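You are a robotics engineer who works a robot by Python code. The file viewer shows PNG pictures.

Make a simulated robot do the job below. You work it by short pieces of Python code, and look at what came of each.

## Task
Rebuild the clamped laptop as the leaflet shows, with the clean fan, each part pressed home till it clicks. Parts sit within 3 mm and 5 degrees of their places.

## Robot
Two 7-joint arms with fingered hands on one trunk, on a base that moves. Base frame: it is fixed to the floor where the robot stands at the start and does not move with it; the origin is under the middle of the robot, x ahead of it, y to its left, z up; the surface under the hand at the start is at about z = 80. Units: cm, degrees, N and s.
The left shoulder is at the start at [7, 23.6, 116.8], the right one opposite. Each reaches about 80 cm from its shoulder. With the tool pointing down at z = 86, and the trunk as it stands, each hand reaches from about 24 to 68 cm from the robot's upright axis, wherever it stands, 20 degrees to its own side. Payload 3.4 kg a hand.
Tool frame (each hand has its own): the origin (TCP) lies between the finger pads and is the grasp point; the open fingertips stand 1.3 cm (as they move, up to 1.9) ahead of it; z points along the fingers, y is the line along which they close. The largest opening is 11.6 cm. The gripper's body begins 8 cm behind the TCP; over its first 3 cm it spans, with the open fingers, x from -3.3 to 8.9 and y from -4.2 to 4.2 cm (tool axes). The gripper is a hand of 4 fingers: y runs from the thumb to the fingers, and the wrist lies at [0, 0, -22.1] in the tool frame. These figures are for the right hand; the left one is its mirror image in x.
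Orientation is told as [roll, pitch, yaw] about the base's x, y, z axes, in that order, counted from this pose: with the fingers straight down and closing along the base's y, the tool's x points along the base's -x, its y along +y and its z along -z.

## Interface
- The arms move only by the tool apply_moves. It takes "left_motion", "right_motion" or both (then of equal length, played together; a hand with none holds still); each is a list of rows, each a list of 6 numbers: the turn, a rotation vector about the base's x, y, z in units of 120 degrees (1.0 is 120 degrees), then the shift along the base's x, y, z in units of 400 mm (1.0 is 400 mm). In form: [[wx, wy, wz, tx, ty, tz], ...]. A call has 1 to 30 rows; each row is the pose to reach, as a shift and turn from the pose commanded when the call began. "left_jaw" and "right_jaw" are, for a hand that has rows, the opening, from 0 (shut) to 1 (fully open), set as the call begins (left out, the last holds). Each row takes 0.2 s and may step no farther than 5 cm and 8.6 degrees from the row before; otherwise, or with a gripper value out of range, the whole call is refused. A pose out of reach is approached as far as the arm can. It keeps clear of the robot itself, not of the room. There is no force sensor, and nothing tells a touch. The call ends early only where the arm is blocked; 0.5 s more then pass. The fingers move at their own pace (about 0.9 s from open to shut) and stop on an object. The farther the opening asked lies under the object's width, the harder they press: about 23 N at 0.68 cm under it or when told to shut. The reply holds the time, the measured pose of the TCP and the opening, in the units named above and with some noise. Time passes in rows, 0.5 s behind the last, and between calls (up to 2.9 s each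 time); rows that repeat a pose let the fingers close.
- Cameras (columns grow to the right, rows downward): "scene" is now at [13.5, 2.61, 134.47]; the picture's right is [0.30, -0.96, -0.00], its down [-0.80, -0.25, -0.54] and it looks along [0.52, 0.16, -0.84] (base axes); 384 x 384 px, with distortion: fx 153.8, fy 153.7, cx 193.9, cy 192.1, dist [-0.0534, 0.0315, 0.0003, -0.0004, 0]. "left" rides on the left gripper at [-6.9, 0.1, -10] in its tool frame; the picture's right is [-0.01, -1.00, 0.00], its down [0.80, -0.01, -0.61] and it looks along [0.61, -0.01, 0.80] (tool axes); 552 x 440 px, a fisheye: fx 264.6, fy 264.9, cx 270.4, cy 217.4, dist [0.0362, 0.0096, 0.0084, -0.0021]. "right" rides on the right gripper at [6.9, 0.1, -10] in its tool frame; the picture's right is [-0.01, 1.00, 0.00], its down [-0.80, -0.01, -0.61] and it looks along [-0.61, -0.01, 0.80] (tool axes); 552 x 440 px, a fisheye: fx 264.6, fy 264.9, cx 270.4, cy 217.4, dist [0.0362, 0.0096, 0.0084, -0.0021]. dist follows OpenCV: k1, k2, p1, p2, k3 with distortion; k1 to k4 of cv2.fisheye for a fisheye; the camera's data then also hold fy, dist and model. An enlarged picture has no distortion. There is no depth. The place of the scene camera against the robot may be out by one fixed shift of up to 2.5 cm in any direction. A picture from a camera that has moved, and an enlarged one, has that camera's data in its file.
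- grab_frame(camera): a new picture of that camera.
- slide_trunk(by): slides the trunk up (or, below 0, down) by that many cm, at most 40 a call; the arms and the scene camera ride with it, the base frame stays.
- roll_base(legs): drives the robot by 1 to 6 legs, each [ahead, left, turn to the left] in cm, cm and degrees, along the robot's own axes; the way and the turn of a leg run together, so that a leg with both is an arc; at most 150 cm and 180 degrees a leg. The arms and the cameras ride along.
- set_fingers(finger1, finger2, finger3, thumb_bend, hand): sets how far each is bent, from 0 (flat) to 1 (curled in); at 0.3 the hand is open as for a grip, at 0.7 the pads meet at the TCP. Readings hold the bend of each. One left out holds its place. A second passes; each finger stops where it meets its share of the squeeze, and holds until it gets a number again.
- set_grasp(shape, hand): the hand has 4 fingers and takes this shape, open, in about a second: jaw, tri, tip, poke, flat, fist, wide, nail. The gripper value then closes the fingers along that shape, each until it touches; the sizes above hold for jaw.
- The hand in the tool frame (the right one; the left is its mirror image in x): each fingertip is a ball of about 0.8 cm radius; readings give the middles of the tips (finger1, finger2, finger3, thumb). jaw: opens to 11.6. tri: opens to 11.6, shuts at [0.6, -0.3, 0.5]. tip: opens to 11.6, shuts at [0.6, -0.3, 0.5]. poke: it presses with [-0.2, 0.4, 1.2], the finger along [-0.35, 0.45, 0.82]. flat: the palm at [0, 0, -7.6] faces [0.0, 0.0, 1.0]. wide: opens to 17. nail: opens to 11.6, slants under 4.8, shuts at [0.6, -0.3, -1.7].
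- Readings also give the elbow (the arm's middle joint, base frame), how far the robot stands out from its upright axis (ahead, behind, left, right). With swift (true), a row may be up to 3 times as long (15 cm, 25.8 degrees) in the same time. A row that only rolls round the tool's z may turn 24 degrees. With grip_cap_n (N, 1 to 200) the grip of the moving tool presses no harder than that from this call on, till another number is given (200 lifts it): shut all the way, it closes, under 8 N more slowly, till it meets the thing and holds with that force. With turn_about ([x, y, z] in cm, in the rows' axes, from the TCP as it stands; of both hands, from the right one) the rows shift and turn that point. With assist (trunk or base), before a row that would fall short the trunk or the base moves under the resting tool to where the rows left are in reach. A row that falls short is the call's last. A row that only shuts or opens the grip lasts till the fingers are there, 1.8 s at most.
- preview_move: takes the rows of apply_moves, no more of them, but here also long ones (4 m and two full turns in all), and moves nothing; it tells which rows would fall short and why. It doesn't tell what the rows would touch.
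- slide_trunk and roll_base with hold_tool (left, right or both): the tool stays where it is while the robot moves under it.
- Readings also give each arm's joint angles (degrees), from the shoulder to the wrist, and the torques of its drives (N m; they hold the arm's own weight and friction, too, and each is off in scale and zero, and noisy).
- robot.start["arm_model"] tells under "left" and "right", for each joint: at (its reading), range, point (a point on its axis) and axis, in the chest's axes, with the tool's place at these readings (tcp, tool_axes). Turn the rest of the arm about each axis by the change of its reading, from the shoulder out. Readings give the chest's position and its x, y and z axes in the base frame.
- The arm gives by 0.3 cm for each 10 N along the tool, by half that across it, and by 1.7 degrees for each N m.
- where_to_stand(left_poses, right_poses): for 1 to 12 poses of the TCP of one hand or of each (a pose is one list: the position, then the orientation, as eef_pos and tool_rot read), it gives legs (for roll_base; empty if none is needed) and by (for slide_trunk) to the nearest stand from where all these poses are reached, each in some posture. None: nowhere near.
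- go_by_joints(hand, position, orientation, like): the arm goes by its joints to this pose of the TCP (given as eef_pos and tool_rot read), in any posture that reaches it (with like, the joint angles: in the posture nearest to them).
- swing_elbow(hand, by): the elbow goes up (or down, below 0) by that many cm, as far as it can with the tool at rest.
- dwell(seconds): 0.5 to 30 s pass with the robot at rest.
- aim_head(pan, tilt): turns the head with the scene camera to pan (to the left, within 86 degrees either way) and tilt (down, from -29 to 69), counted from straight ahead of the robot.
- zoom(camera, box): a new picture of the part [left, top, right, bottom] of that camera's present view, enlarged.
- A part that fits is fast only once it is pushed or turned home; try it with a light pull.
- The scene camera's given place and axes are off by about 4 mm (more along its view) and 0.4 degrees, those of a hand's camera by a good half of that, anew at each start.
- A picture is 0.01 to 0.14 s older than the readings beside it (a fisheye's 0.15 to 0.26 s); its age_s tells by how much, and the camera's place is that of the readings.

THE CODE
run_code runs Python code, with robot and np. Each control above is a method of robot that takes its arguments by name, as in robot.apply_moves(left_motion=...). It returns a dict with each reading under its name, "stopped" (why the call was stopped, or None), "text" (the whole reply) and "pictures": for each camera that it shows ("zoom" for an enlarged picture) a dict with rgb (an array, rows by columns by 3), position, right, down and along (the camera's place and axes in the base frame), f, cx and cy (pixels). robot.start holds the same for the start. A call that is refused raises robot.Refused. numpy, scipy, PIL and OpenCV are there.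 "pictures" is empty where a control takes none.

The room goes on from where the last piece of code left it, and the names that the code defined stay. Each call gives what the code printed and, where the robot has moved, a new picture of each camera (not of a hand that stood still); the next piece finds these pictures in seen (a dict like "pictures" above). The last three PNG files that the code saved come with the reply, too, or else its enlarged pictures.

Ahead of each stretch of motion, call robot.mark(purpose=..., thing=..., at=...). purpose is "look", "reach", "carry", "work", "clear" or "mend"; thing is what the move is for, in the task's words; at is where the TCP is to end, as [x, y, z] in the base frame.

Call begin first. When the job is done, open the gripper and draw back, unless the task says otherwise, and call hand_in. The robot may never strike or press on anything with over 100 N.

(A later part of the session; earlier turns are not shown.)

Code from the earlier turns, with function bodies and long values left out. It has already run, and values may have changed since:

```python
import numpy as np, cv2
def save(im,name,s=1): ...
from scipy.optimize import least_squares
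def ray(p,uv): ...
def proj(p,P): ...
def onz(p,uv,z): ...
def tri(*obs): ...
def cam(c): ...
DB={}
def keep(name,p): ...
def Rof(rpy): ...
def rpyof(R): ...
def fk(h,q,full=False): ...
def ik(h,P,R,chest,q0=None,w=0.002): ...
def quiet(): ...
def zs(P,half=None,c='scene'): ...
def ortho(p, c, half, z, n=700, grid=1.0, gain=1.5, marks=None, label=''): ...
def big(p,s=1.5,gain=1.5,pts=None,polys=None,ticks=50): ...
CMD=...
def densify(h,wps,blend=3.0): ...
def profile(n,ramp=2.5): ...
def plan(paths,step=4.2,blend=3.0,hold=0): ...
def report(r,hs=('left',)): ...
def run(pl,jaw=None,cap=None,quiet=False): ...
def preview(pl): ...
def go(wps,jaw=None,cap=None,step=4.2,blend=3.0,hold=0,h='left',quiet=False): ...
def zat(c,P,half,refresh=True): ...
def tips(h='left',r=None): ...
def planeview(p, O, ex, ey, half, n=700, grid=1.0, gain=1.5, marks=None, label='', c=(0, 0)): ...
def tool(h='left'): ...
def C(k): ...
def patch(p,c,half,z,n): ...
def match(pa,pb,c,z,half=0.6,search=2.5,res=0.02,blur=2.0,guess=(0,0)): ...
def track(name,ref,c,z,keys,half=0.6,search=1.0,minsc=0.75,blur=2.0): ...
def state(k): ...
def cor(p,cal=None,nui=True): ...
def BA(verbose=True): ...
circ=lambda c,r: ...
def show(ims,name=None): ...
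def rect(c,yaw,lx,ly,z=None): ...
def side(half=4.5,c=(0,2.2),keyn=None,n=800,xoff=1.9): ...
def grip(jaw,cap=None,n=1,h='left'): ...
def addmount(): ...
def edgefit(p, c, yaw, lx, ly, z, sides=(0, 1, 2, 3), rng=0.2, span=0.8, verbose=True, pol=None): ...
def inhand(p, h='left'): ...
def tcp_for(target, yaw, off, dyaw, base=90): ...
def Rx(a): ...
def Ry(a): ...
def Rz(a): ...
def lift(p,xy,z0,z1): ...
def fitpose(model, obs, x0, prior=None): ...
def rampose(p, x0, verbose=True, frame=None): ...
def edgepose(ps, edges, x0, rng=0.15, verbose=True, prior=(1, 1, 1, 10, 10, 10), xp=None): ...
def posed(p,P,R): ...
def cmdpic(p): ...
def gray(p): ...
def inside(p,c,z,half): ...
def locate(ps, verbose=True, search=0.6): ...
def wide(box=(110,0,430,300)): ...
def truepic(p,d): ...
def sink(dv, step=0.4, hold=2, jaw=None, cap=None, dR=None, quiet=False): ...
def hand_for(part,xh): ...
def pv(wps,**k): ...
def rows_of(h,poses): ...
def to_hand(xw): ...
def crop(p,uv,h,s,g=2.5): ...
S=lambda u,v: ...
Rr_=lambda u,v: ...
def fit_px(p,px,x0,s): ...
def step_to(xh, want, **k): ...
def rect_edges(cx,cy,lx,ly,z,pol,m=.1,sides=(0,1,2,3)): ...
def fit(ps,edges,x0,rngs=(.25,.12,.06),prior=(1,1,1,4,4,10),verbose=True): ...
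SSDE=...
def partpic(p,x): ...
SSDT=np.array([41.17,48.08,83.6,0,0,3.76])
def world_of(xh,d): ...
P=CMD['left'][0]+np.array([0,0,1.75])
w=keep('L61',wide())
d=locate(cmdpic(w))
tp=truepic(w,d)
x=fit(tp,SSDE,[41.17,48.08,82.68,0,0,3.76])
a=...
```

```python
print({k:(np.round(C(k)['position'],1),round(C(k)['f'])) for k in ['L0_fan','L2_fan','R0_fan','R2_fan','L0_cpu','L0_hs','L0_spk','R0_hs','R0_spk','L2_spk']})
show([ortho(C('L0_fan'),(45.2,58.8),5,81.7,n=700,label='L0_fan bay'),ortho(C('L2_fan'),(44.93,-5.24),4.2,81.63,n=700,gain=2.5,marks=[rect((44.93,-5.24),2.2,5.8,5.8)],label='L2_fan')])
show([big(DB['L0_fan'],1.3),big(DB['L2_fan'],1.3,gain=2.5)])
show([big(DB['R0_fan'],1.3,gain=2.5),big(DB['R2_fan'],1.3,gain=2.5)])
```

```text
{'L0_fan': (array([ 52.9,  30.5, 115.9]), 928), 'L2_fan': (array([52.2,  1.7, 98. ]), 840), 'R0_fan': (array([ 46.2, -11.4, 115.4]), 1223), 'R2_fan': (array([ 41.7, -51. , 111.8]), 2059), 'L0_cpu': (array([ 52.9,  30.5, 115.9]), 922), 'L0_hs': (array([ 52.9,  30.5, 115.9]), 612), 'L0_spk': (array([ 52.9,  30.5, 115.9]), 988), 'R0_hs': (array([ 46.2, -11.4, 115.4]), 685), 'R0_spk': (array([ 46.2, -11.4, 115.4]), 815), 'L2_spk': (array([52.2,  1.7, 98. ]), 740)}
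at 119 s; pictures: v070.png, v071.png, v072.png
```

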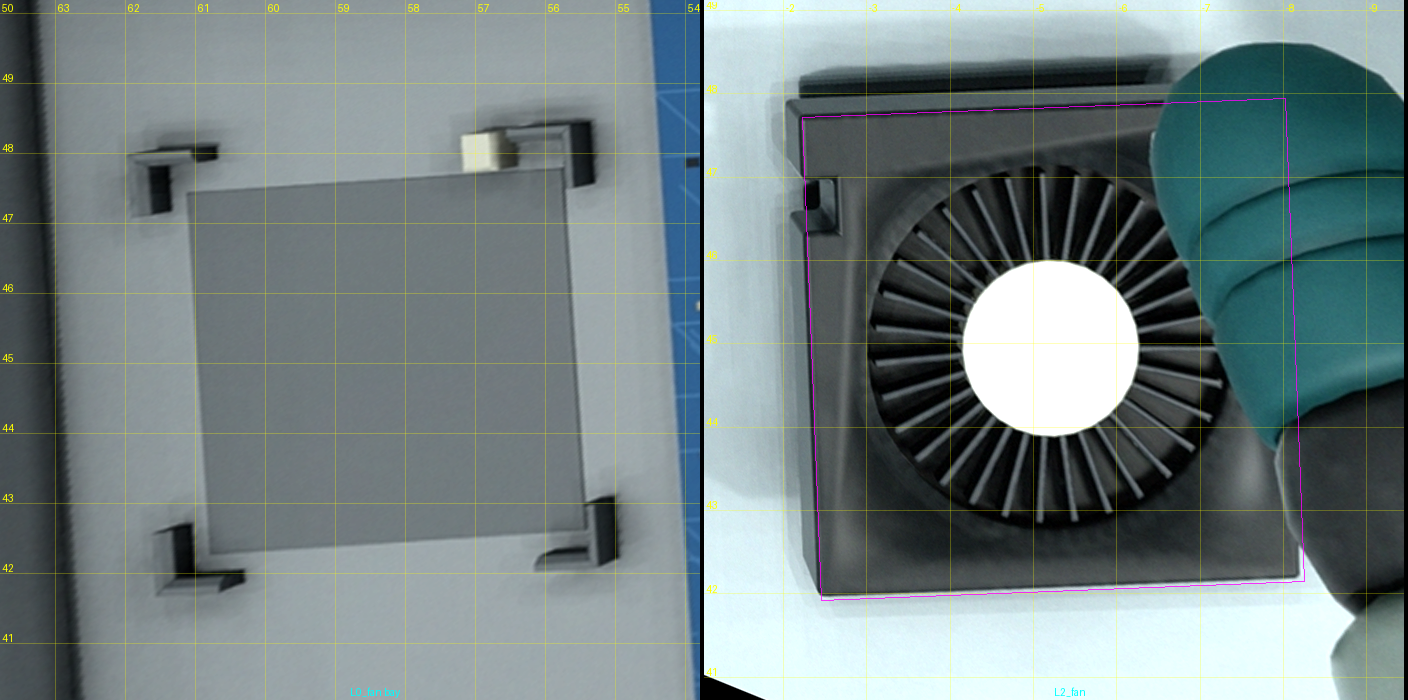

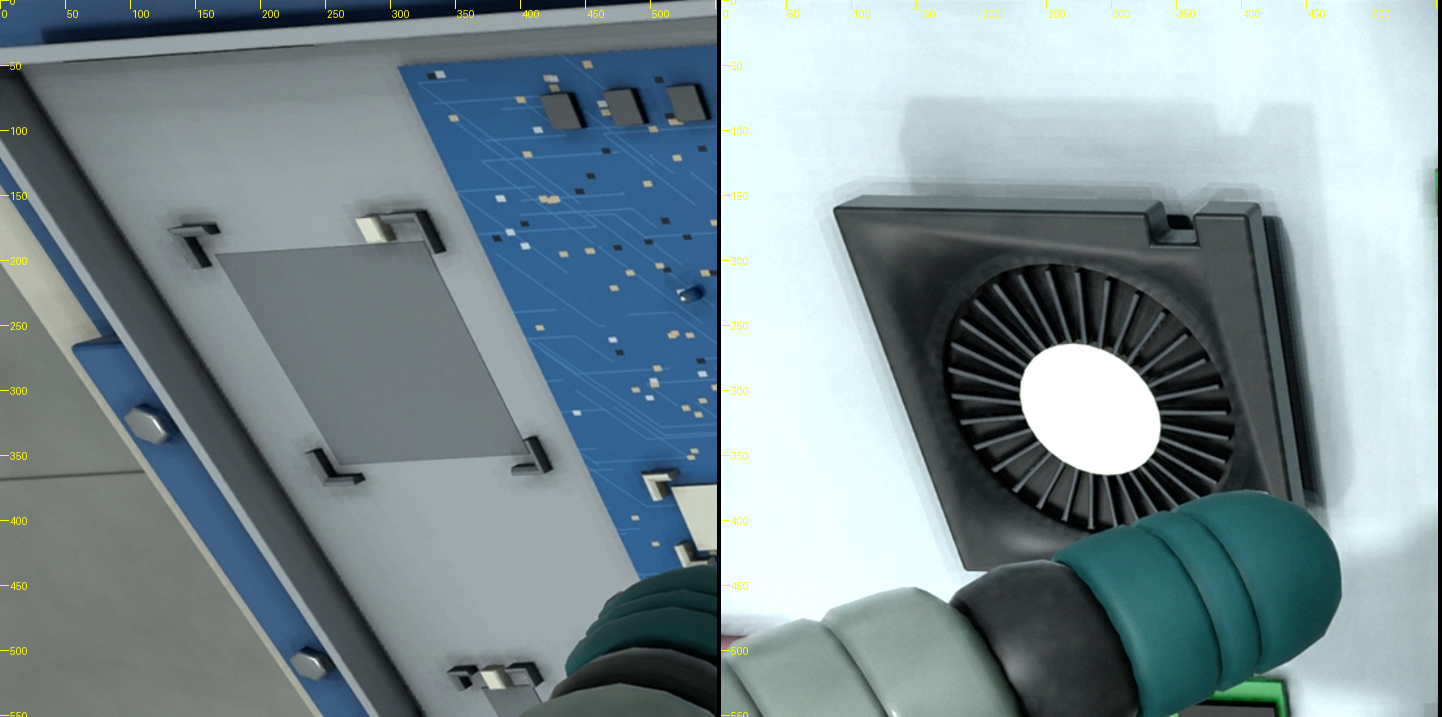

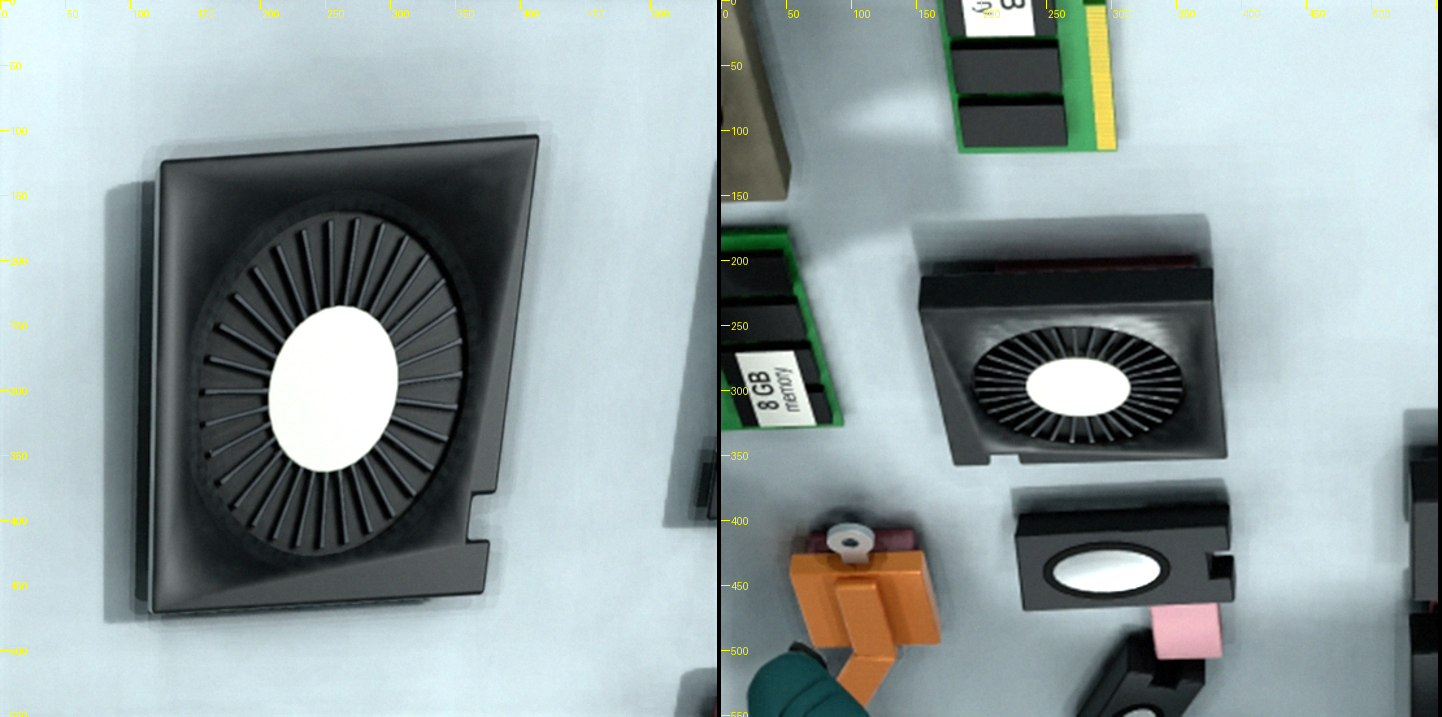

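```python
D61=d.copy()
za=keep('L61_fanA',zat('left',(42.6,55.6,81.7),1.6)); zb=keep('L61_fanB',zat('left',(48,56.2,81.7),1.7,refresh=False))
zc=keep('L61_cpu',zat('left',(47.1,46.9,82),4,refresh=False))
ta,tb=truepic(za,D61),truepic(zb,D61)
print(ta['position'])
show([big(za,1.3),big(zb,1.3)])
show([big(zc,1.3),big(DB['L0_cpu'],1.3)])
for z in (81.4,81.5,81.6):
    print(z,match(C('L0_fan'),ta,(42.9,55.9),z,.45,.6,res=.02))
```

```text
[41.04 54.67 92.84]
81.4 (array([43.03, 55.5 , 81.4 ]), 0.7189153432846069)
81.5 (array([42.91, 55.88, 81.5 ]), 0.6557644605636597)
81.6 (array([42.87, 55.96, 81.6 ]), 0.7056130766868591)
at 119 s; pictures: v073.png, v074.png
```

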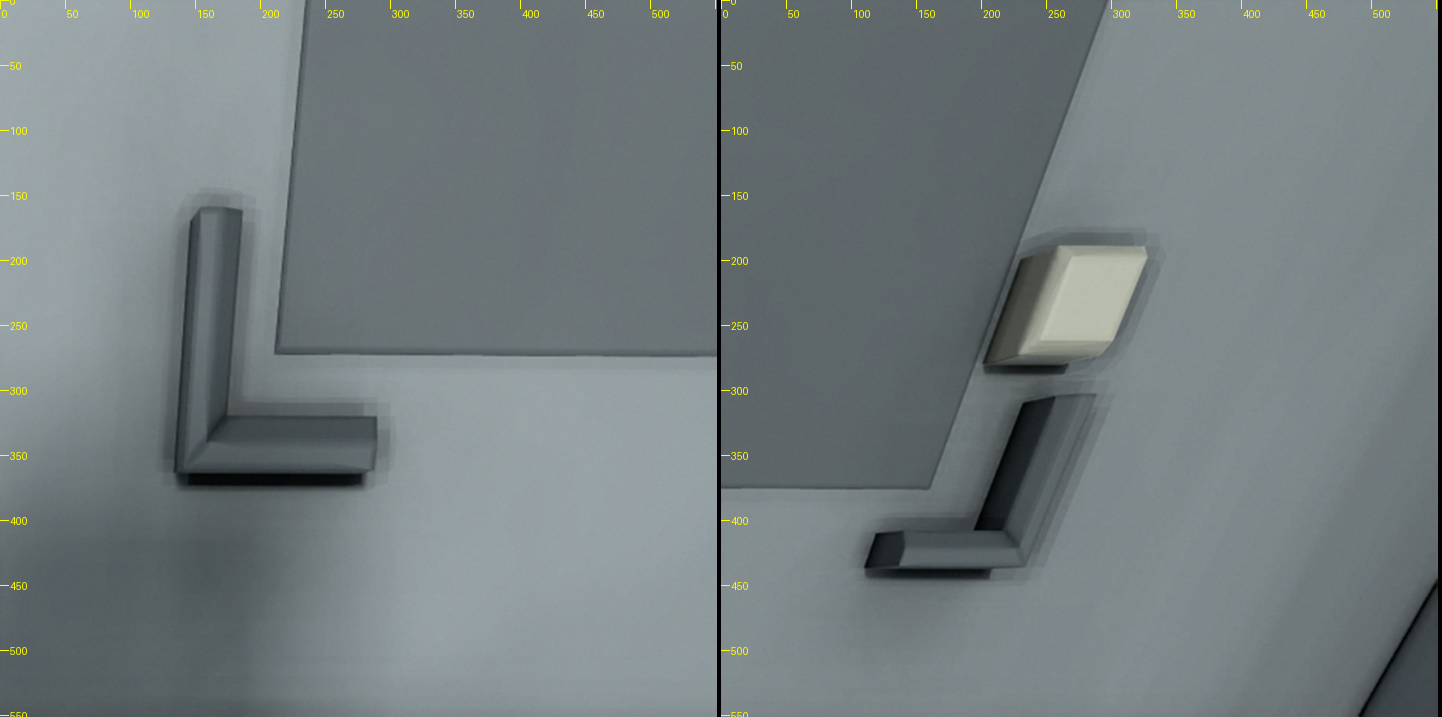

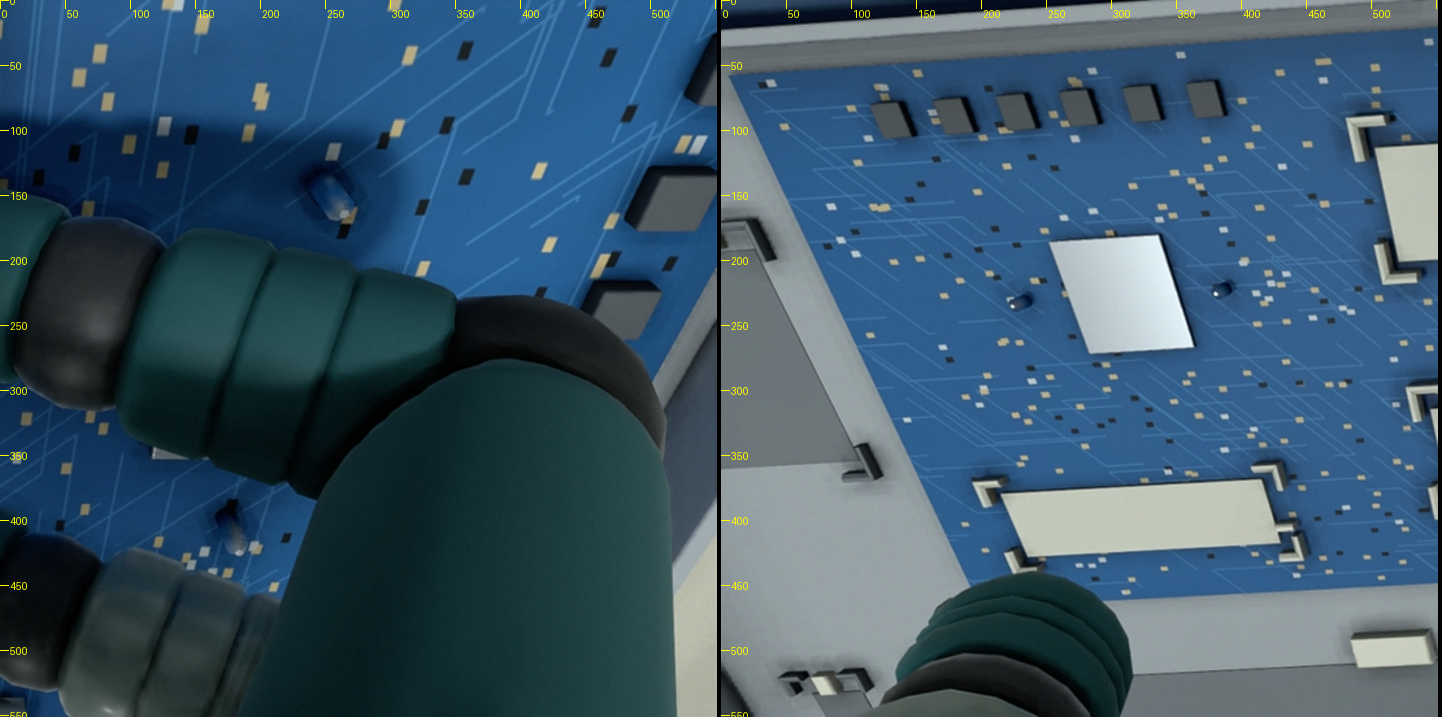

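```python
p0=C('L0_fan')
print('patch corner',tri((tb,(160,375)),(p0,(325.5,185.5))))
print('key top',tri((tb,(285.6,228)),(p0,(286,175.5))))
print('guide ridge',tri((tb,(230,424)),(p0,(326,163))))
for z in (81.45,81.55,81.65):
    print(z); edgefit(p0,(45.03,58.25),3.76,5.2,5.35,z,rng=.35)
show([ortho(p0,(45.1,58.3),4,82.1,n=700,grid=.5,label='z82.1'),ortho(truepic(DB['L61'],D61),(45.1,58.3),4,82.1,n=700,grid=.5,label='z82.1')])
```

```text
patch corner (array([47.76, 55.87, 81.55]), [0.005, 0.005])
key top (array([48.09, 56.79, 81.87]), [0.022, 0.022])
guide ridge (array([48.46, 55.51, 81.69]), [0.071, 0.071])
81.45
centre [44.98 58.47] yaw 3.75 size 5.24 5.45 {0: (np.float64(3.9), np.float64(0.95)), 1: (np.float64(3.7), np.float64(1.0)), 2: (np.float64(3.8), np.float64(1.0)), 3: (np.float64(3.7), np.float64(1.0))}
81.55
centre [45.01 58.39] yaw 3.75 size 5.22 5.44 {0: (np.float64(3.8), np.float64(0.97)), 1: (np.float64(3.8), np.float64(1.0)), 2: (np.float64(3.7), np.float64(1.0)), 3: (np.float64(3.7), np.float64(1.0))}
81.65
centre [45.03 58.31] yaw 3.77 size 5.21 5.42 {0: (np.float64(3.9), np.float64(0.92)), 1: (np.float64(3.7), np.float64(1.0)), 2: (np.float64(3.7), np.float64(1.0)), 3: (np.float64(3.7), np.float64(1.0))}
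at 119 s; pictures: v075.png
```

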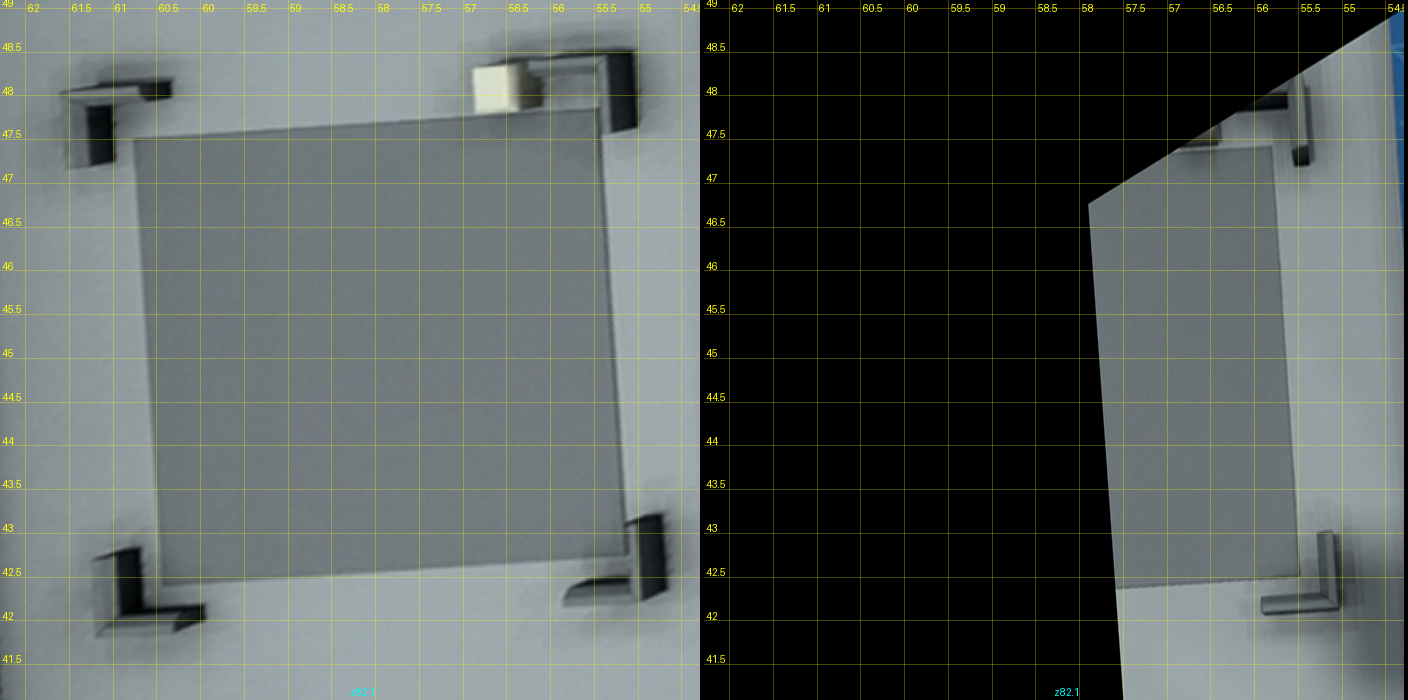

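```python
FAN=np.array([44.93,-5.24,81.63,0,0,2.2]); FANT=np.array([45.10,58.38,82.5,0,0,3.76])
P,R=hand_for(FAN,np.array([-.13,0,.82-3.0,0,0,0]))
print(P,rpyof(R))
P0=CMD['left'][0]
pl=plan({'left':[(P0+[0,-1.5,5.5],None),(np.array([43.5,20,90.]),R),(P+[0,2,4.5],R),(P,R)]},step=4.2,blend=3.0,hold=2)
preview(pl)
robot.mark(purpose='reach',thing='clean fan',at=[float(v) for v in P])
r=run(pl,{'left':5.45},cap=20)
w=keep('L62',wide((100,0,440,340)))
show([big(w,1.3),side(half=6,c=(0,1.5),keyn='R62',n=720)])
```

```text
[45.06 -5.24 83.81] [ 0.   0.  92.2]
19 rows: every row is in reach
left fingertips at the last pose, as now bent (base frame): [[44.2, -3.5, 85.6], [44.4, -7.3, 85.6], [45.7, -7.2, 85.6], [45.5, -3.4, 85.6]]
left t 123.9 stopped None pos [45.04, -5.32, 83.83] rot [-0.1, -0.2, 92.3] w 5.42 | err [-0.02 -0.08  0.02]
   tips [[-1.91, 3.31, -1.03], [1.92, 3.35, -1.05], [1.97, -3.37, -1.03], [-1.85, -3.37, -0.93]] bend [0.54, 0.54, 0.53, 0.48]
   q [72.6, 9.3, -93.1, 100.6, -108.0, 87.5, 94.5] tq [7.23, -3.13, 7.29, 1.02, 0.0, 0.16, 0.04]
at 124 s; pictures: scene, left, v076.png
```

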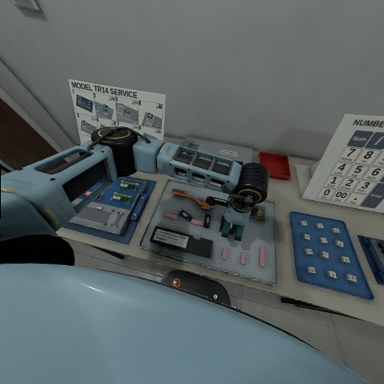

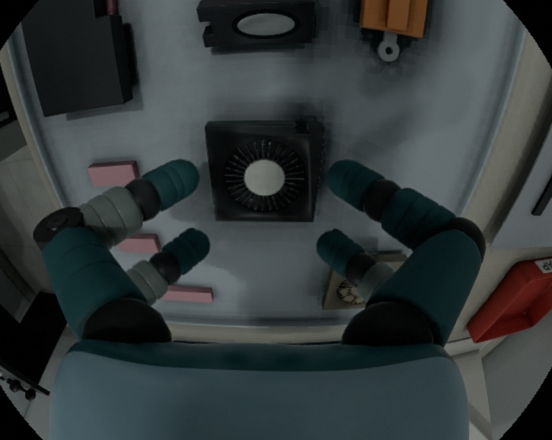

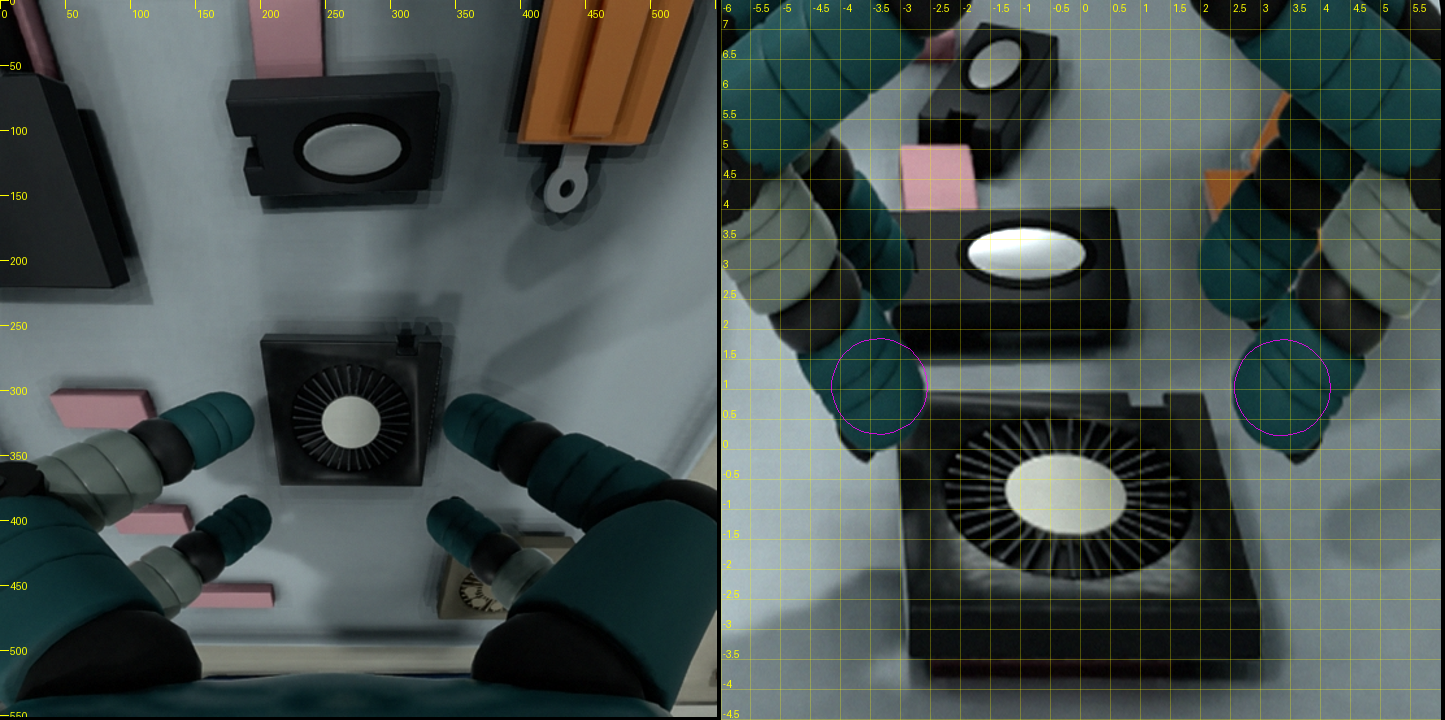

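```python
z=keep('L62z',zat('left',FAN[:3],4.2)); h=inhand(z)
FANE=rect_edges(0,0,5.8,5.8,0,-1,m=.15,sides=(0,1,2))
x=fit(h,FANE,[-.13,0,-2.18,0,0,0],prior=(1,1,.5,.5,.5,5))
for zz in (-2.1,-2.2,-2.3): edgefit(h,x[:2],x[5],5.8,5.8,zz,sides=(0,1,2),pol=-1)
show([ortho(h,x[:2],3.8,x[2],n=760,grid=.5,gain=3,marks=[rect(x[:2],x[5],5.8,5.8)])])
XF=x
```

```text
pose [-0.07  0.07 -2.35 -0.24  0.   -0.06] n 135 median mm 0.03 inl 1.00
centre [-0.07  0.25] yaw -0.05 size 5.68 5.80 {0: (np.float64(0.1), np.float64(1.0)), 1: (np.float64(-0.1), np.float64(1.0)), 2: (np.float64(-0.2), np.float64(1.0))}
centre [-0.07  0.17] yaw -0.08 size 5.73 5.80 {0: (np.float64(0.1), np.float64(1.0)), 1: (np.float64(-0.1), np.float64(1.0)), 2: (np.float64(-0.2), np.float64(1.0))}
centre [-0.07  0.1 ] yaw -0.09 size 5.77 5.80 {0: (np.float64(0.1), np.float64(1.0)), 1: (np.float64(-0.1), np.float64(1.0)), 2: (np.float64(-0.2), np.float64(1.0))}
at 124 s; pictures: v077.png
```

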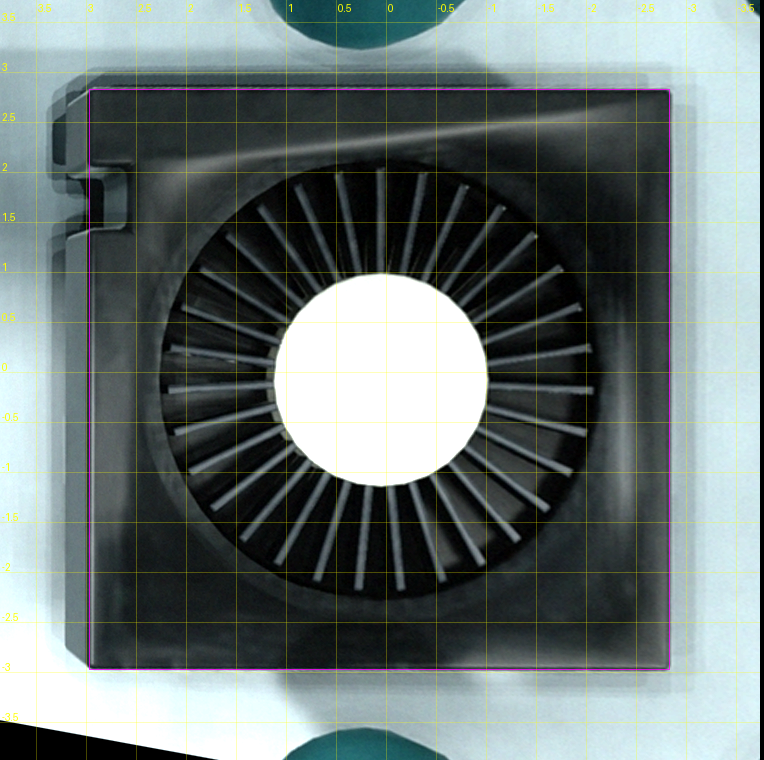

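```python
robot.mark(purpose='reach',thing='clean fan',at=[45.1,-5.1,81.35])
r=sink([.06,.14,-2.45],step=1.0,hold=3,jaw=5.1,cap=20)
z=keep('L63z',zat('left',FAN[:3],4.2)); h=inhand(z)
FANE=rect_edges(0,0,5.75,5.75,0,-1,m=.15,sides=(0,1,2))
show([big(z,1.3,gain=2.2),side(half=4.5,c=(0,1.0),keyn='R63',n=720)])
```

```text
left t 125.4 stopped None pos [45.04, -5.23, 81.43] rot [-0.1, -0.2, 92.2] w 5.11 | err [-0.07 -0.14  0.07]
   tips [[-1.94, 3.08, -1.11], [1.88, 3.09, -1.25], [1.89, -3.04, -1.24], [-1.86, -3.07, -1.1]] bend [0.56, 0.56, 0.56, 0.48]
   q [70.6, 9.2, -95.2, 98.7, -110.3, 85.0, 93.6] tq [6.27, -3.41, 5.86, 0.4, -0.11, -0.03, -0.03]
at 125 s; pictures: scene, left, v078.png
```

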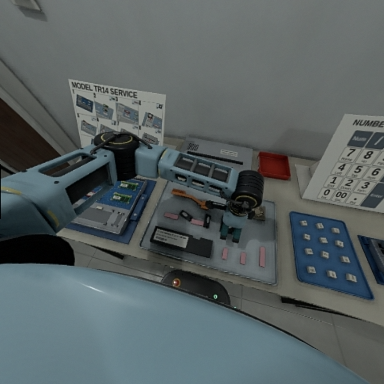

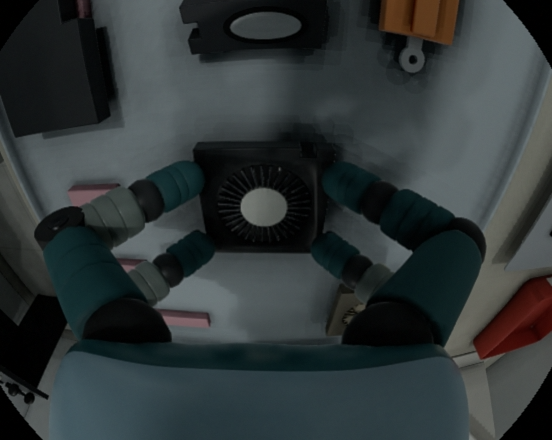

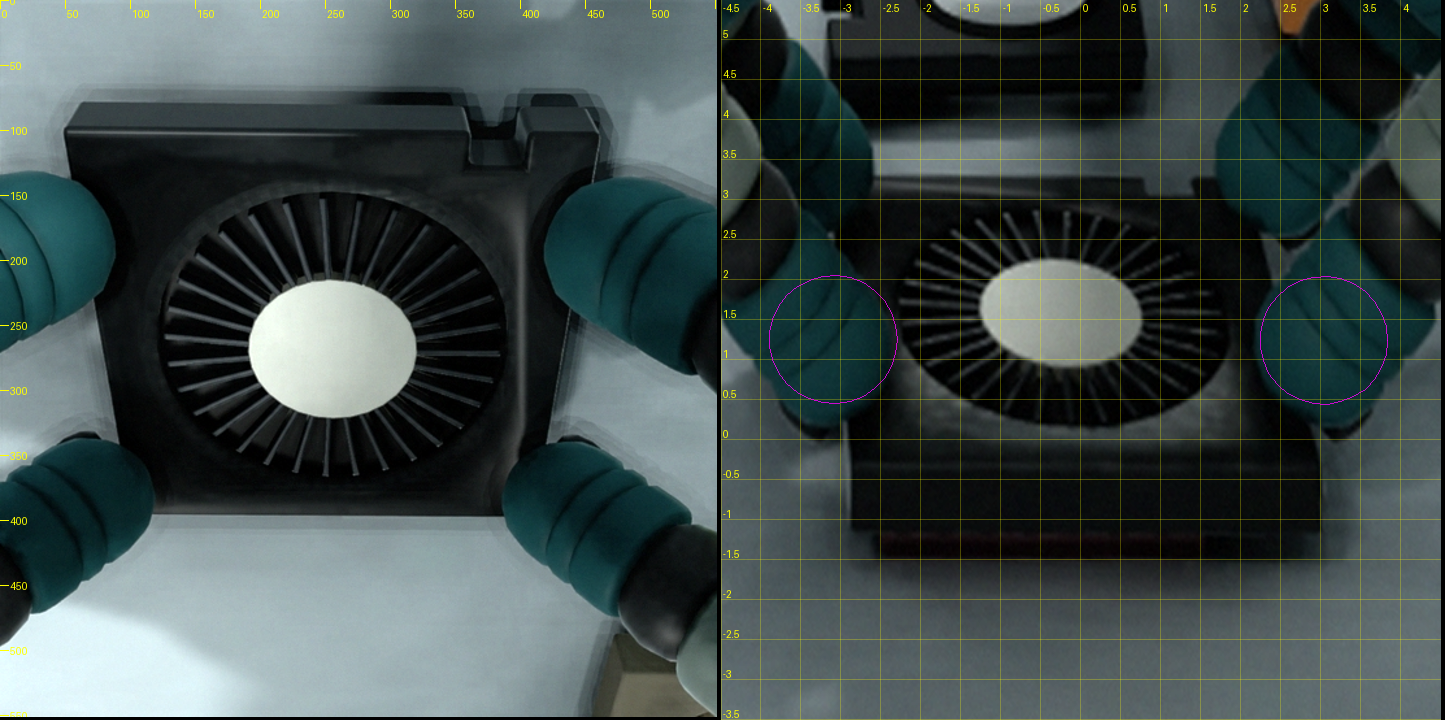

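```python
def circ_edges(r,z,pol,n=24,c=(0,0)):
    a=np.linspace(0,2*np.pi,n+1); k=r/np.cos(np.pi/n)*(1-(1-np.cos(np.pi/n))/3)
    P=[(c[0]+k*np.cos(t),c[1]+k*np.sin(t),z) for t in a]
    return [(P[i],P[i+1],pol) for i in range(n)]
def hubfit(h,c,z,r0=1.06):
    g=cv2.GaussianBlur(h['rgb'].astype(np.float32).sum(2),(0,0),.8); pts=[]
    for t in np.radians(np.arange(0,360,5)):
        rs=np.arange(r0-.3,r0+.3,.004); Q=np.c_[c[0]+rs*np.cos(t),c[1]+rs*np.sin(t),np.full(len(rs),z)]
        uv=proj(h,Q).astype(np.float32); v=cv2.remap(g,uv[None,:,0].copy(),uv[None,:,1].copy(),cv2.INTER_LINEAR)[0]
        v=cv2.GaussianBlur(v[None],(0,0),2)[0]; pts.append(Q[np.argmin(np.gradient(v))][:2])
    pts=np.array(pts); s=least_squares(lambda x:(np.linalg.norm(pts-x[:2],axis=1)-x[2])/.01,[c[0],c[1],r0],loss='cauchy'); return s.x
h62=inhand(DB['L62z']); h63=inhand(DB['L63z'])
for zz in (-2.1,-2.2,-2.3): print(zz,hubfit(h62,(-.07,.1),zz))
for zz in (.1,.2,.3,.4): print(zz,hubfit(h63,(-.1,0),zz))
show([ortho(h63,(-.1,0),3.8,.25,n=760,grid=.5,gain=3,marks=[rect((-.1,0),0,5.75,5.75)])])
```

```text
-2.1 [-0.07  0.19  1.04]
-2.2 [-0.07  0.14  1.05]
-2.3 [-0.07  0.08  1.06]
0.1 [-0.06 -0.13  1.06]
0.2 [-0.06 -0.06  1.05]
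0.3 [-0.06  0.01  1.04]
0.4 [-0.05  0.08  1.03]
at 125 s; pictures: v079.png
```

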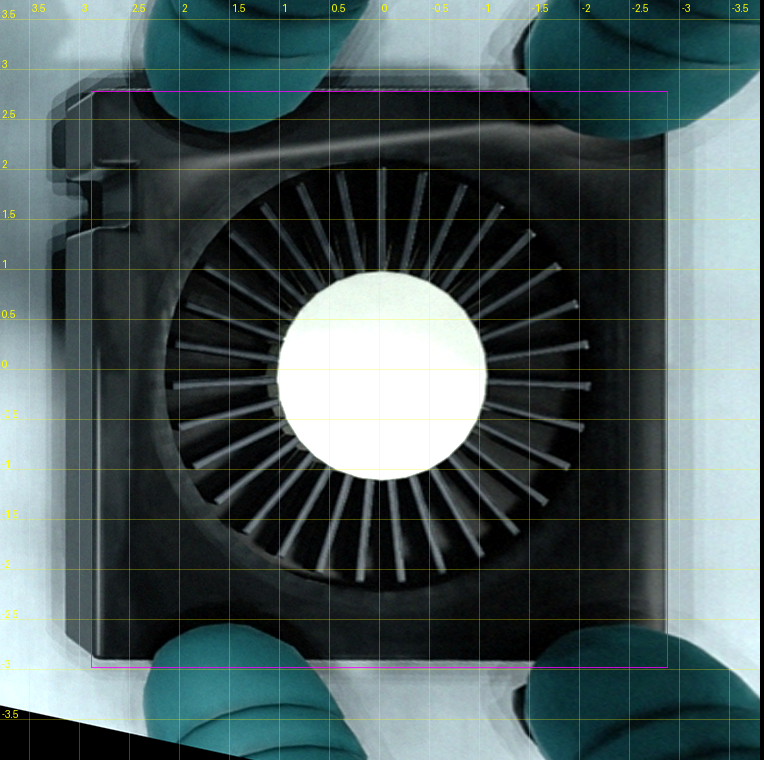

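```python
r=sink([.03,0,-.2],step=.1,hold=3,jaw=0,cap=4.5)
z=keep('L64z',zat('left',FAN[:3],4.2)); h=inhand(z)
for zz in (.3,.4,.5,.6): print(zz,hubfit(h,(-.1,0),zz))
show([big(z,1.3,gain=2.2),side(half=4.5,c=(0,1.0),keyn='R64',n=720)])
```

```text
left t 127.0 stopped None pos [45.26, -5.2, 81.38] rot [0.0, -0.1, 92.2] w 4.84 | err [ 0.12 -0.11  0.22]
   tips [[-1.89, 2.9, -1.32], [1.9, 2.89, -1.4], [1.93, -2.87, -1.34], [-1.89, -2.89, -1.28]] bend [0.57, 0.57, 0.57, 0.48]
   q [70.5, 9.2, -95.2, 98.5, -110.3, 84.9, 93.4] tq [6.94, -2.36, 5.11, 0.17, -0.26, 0.01, 0.05]
0.3 [-0.12 -0.07  1.05]
0.4 [-0.12 -0.    1.04]
0.5 [-0.11  0.07  1.03]
0.6 [-0.11  0.14  1.02]
at 127 s; pictures: scene, v080.png
```

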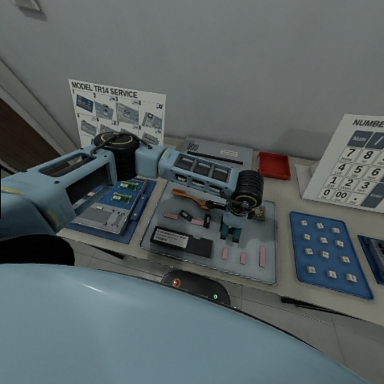

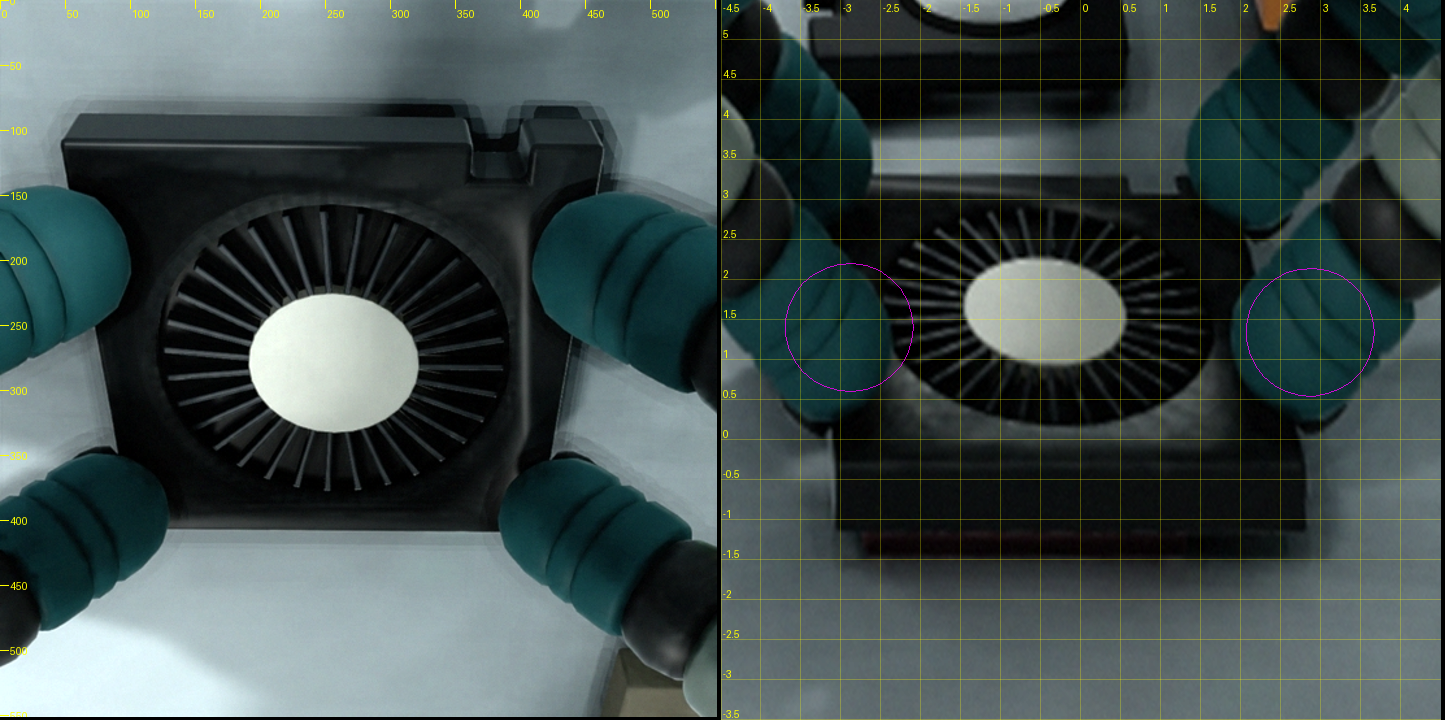

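```python
r=sink([0,0,-.3],step=.15,hold=2)
z=keep('L65z',zat('left',FAN[:3],4.2)); h=inhand(z)
for zz in (.3,.4,.5,.6): print(zz,hubfit(h,(-.1,0),zz))
show([big(z,1.3,gain=2.2),side(half=4.5,c=(0,1.0),keyn='R65',n=720)])
```

```text
left t 127.9 stopped None pos [45.12, -5.29, 81.25] rot [-0.1, -0.1, 92.3] w 4.81 | err [-0.02 -0.2   0.39]
   tips [[-1.89, 2.9, -1.32], [1.9, 2.89, -1.4], [1.93, -2.87, -1.34], [-1.89, -2.89, -1.28]] bend [0.58, 0.58, 0.58, 0.48]
   q [70.4, 9.0, -95.4, 98.4, -110.5, 84.7, 93.4] tq [5.07, -2.91, 3.78, 0.53, -0.09, -0.04, 0.08]
0.3 [-0.11 -0.1   1.05]
0.4 [-0.1  -0.03  1.04]
0.5 [-0.1   0.04  1.03]
0.6 [-0.1   0.12  1.02]
at 128 s; pictures: scene, v081.png
```

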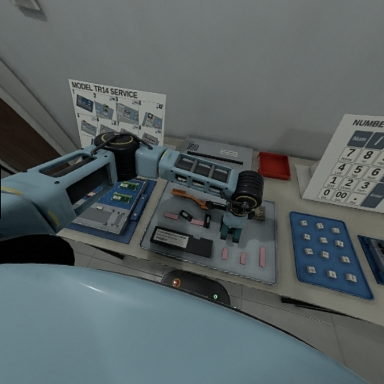

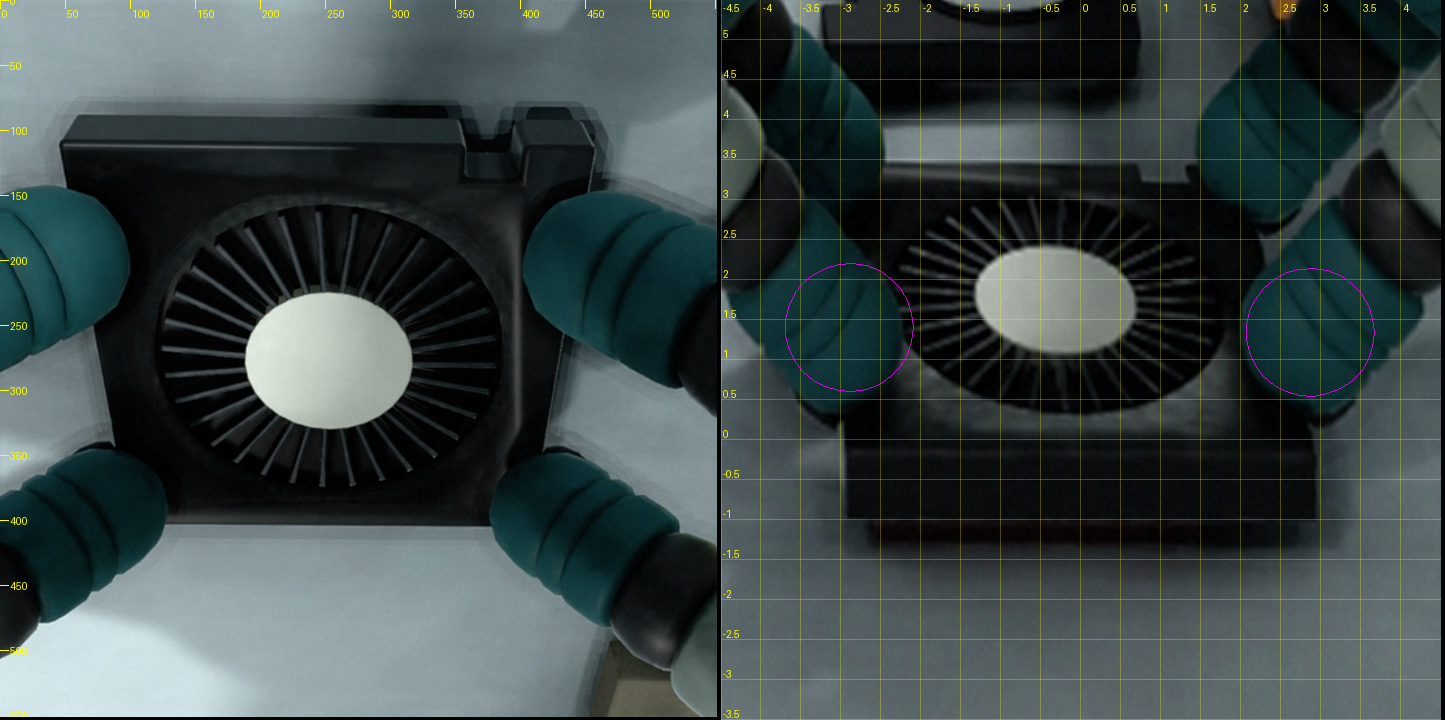

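```python
robot.mark(purpose='carry',thing='clean fan',at=[45.1,58.4,82.2])
r=sink([0,0,2.6],step=.7,hold=2)
z=keep('L66z',zat('left',tool()[0]+[0,0,.4],4.2)); h=inhand(z)
for zz in (.3,.4,.5): print(zz,hubfit(h,(-.1,0),zz))
show([big(z,1.3,gain=2.2),side(half=4.5,c=(0,1.0),keyn='R66',n=720)])
```

```text
left t 129.7 stopped None pos [44.91, -5.27, 83.44] rot [0.0, -0.2, 92.3] w 4.75 | err [-0.23 -0.18 -0.02]
   tips [[-1.94, 2.78, -1.38], [1.9, 2.77, -1.43], [1.92, -2.8, -1.39], [-1.93, -2.8, -1.4]] bend [0.58, 0.58, 0.58, 0.48]
   q [72.2, 9.4, -93.4, 100.5, -108.4, 87.2, 94.3] tq [7.42, -2.8, 7.64, 0.61, -0.01, 0.13, -0.02]
0.3 [-0.11 -0.15  1.07]
0.4 [-0.11 -0.08  1.06]
0.5 [-0.1  -0.01  1.04]
at 130 s; pictures: scene, left, v082.png
```

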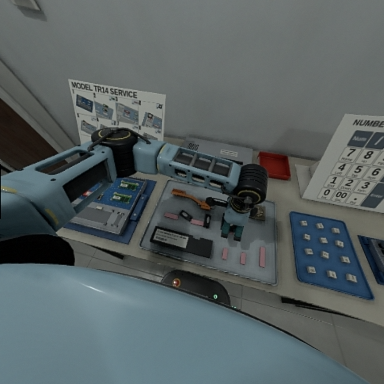

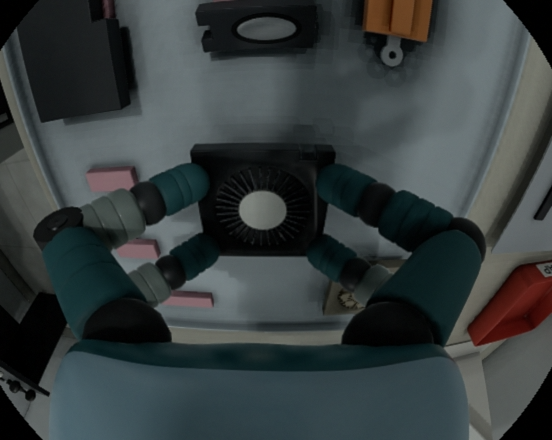

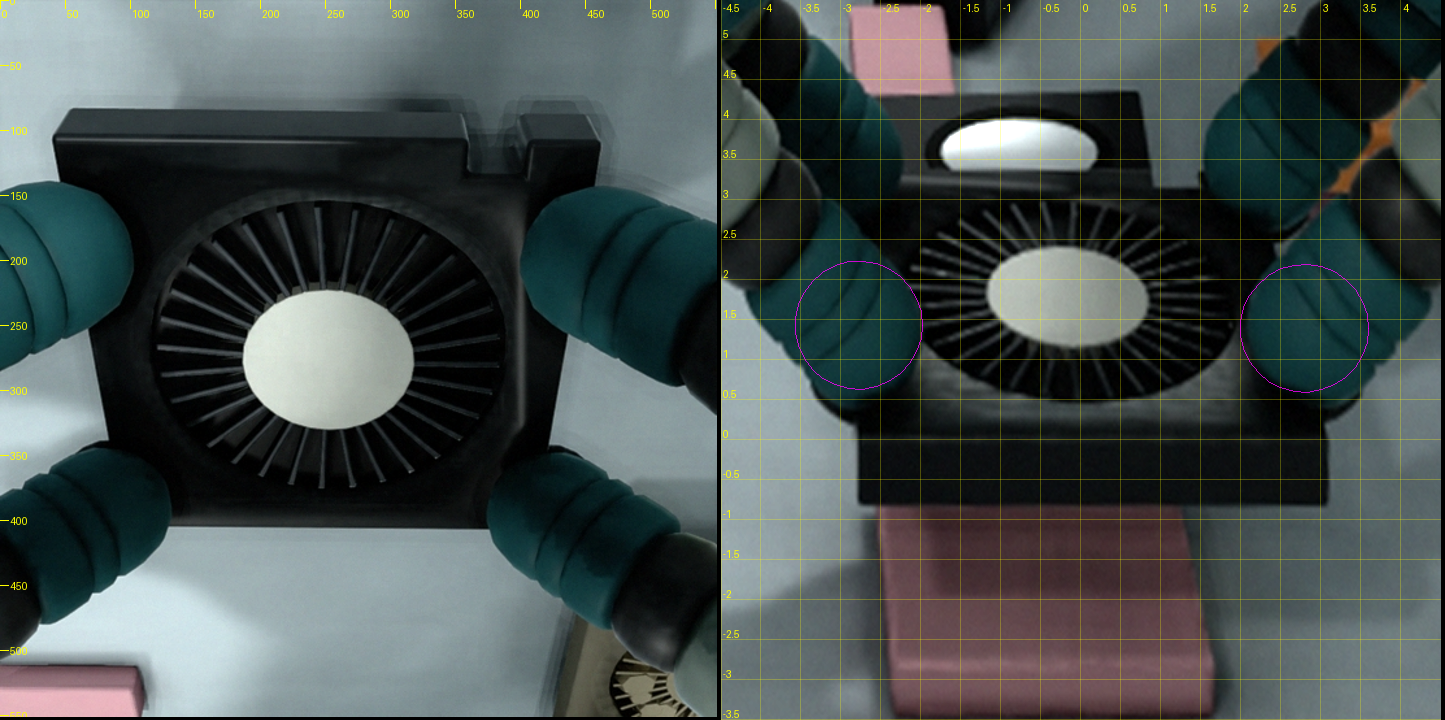

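```python
xh=np.array([-.11,-.04,.46,0,0,0.])
FANT=np.array([45.10,58.38,82.5,0,0,3.76-90])
P,R=hand_for(FANT+[0,0,1.7,0,0,0],xh); print(P,rpyof(R))
P0=CMD['left'][0]
pl=plan({'left':[(P0+[0,4,3.5],[0,0,88]),(np.array([45,52,87.]),[0,0,10]),(P,R)]},step=3.6,blend=3.0,hold=3)
preview(pl)
robot.mark(purpose='carry',thing='clean fan',at=[float(v) for v in P])
r=run(pl)
w=keep('L67',wide((90,0,450,340))); z=keep('L67z',zat('left',tool()[0]+[0,0,-.5],4.8,refresh=False))
d=locate(cmdpic(w))
h=inhand(z)
for zz in (.3,.4,.5): print(zz,hubfit(h,(-.1,0),zz))
show([big(w,1.3),big(z,1.3,gain=2)])
```

```text
[45.15 58.27 83.74] [0.   0.   3.76]
24 rows: every row is in reach
left fingertips at the last pose, as now bent (base frame): [[46.8, 61.1, 85.2], [43.0, 60.8, 85.2], [43.3, 55.2, 85.2], [47.1, 55.5, 85.2]]
left t 135.7 stopped None pos [45.11, 58.26, 83.8] rot [0.1, -0.1, 3.6] w 4.77 | err [-0.04 -0.01  0.06]
   tips [[-1.88, 2.88, -1.28], [1.85, 2.75, -1.28], [1.92, -2.8, -1.39], [-1.93, -2.8, -1.4]] bend [0.58, 0.58, 0.58, 0.48]
   q [75.4, 95.6, -96.1, 87.7, -87.7, 69.3, -94.8] tq [3.22, 1.95, 7.2, -1.19, -0.06, 0.11, 0.02]
Traceback (most recent call last):
  File "code117", line 9, in <module>
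    w=keep('L67',wide((90,0,450,340))); z=keep('L67z',zat('left',tool()[0]+[0,0,-.5],4.8,refresh=False))
                                                      ~~~^^^^^^^^^^^^^^^^^^^^^^^^^^^^^^^^^^^^^^^^^^^^^^
  File "code17", line 9, in zat
    z=robot.zoom(camera=c,box=[int(round(b)) for b in box])['pictures']['zoom']; z['cam']=c
      ~~~~~~~~~~^^^^^^^^^^^^^^^^^^^^^^^^^^^^^^^^^^^^^^^^^^^
Refused: 507 is not a number from 0 to 440
at 136 s; pictures: scene, left, 523_zoom.png
```

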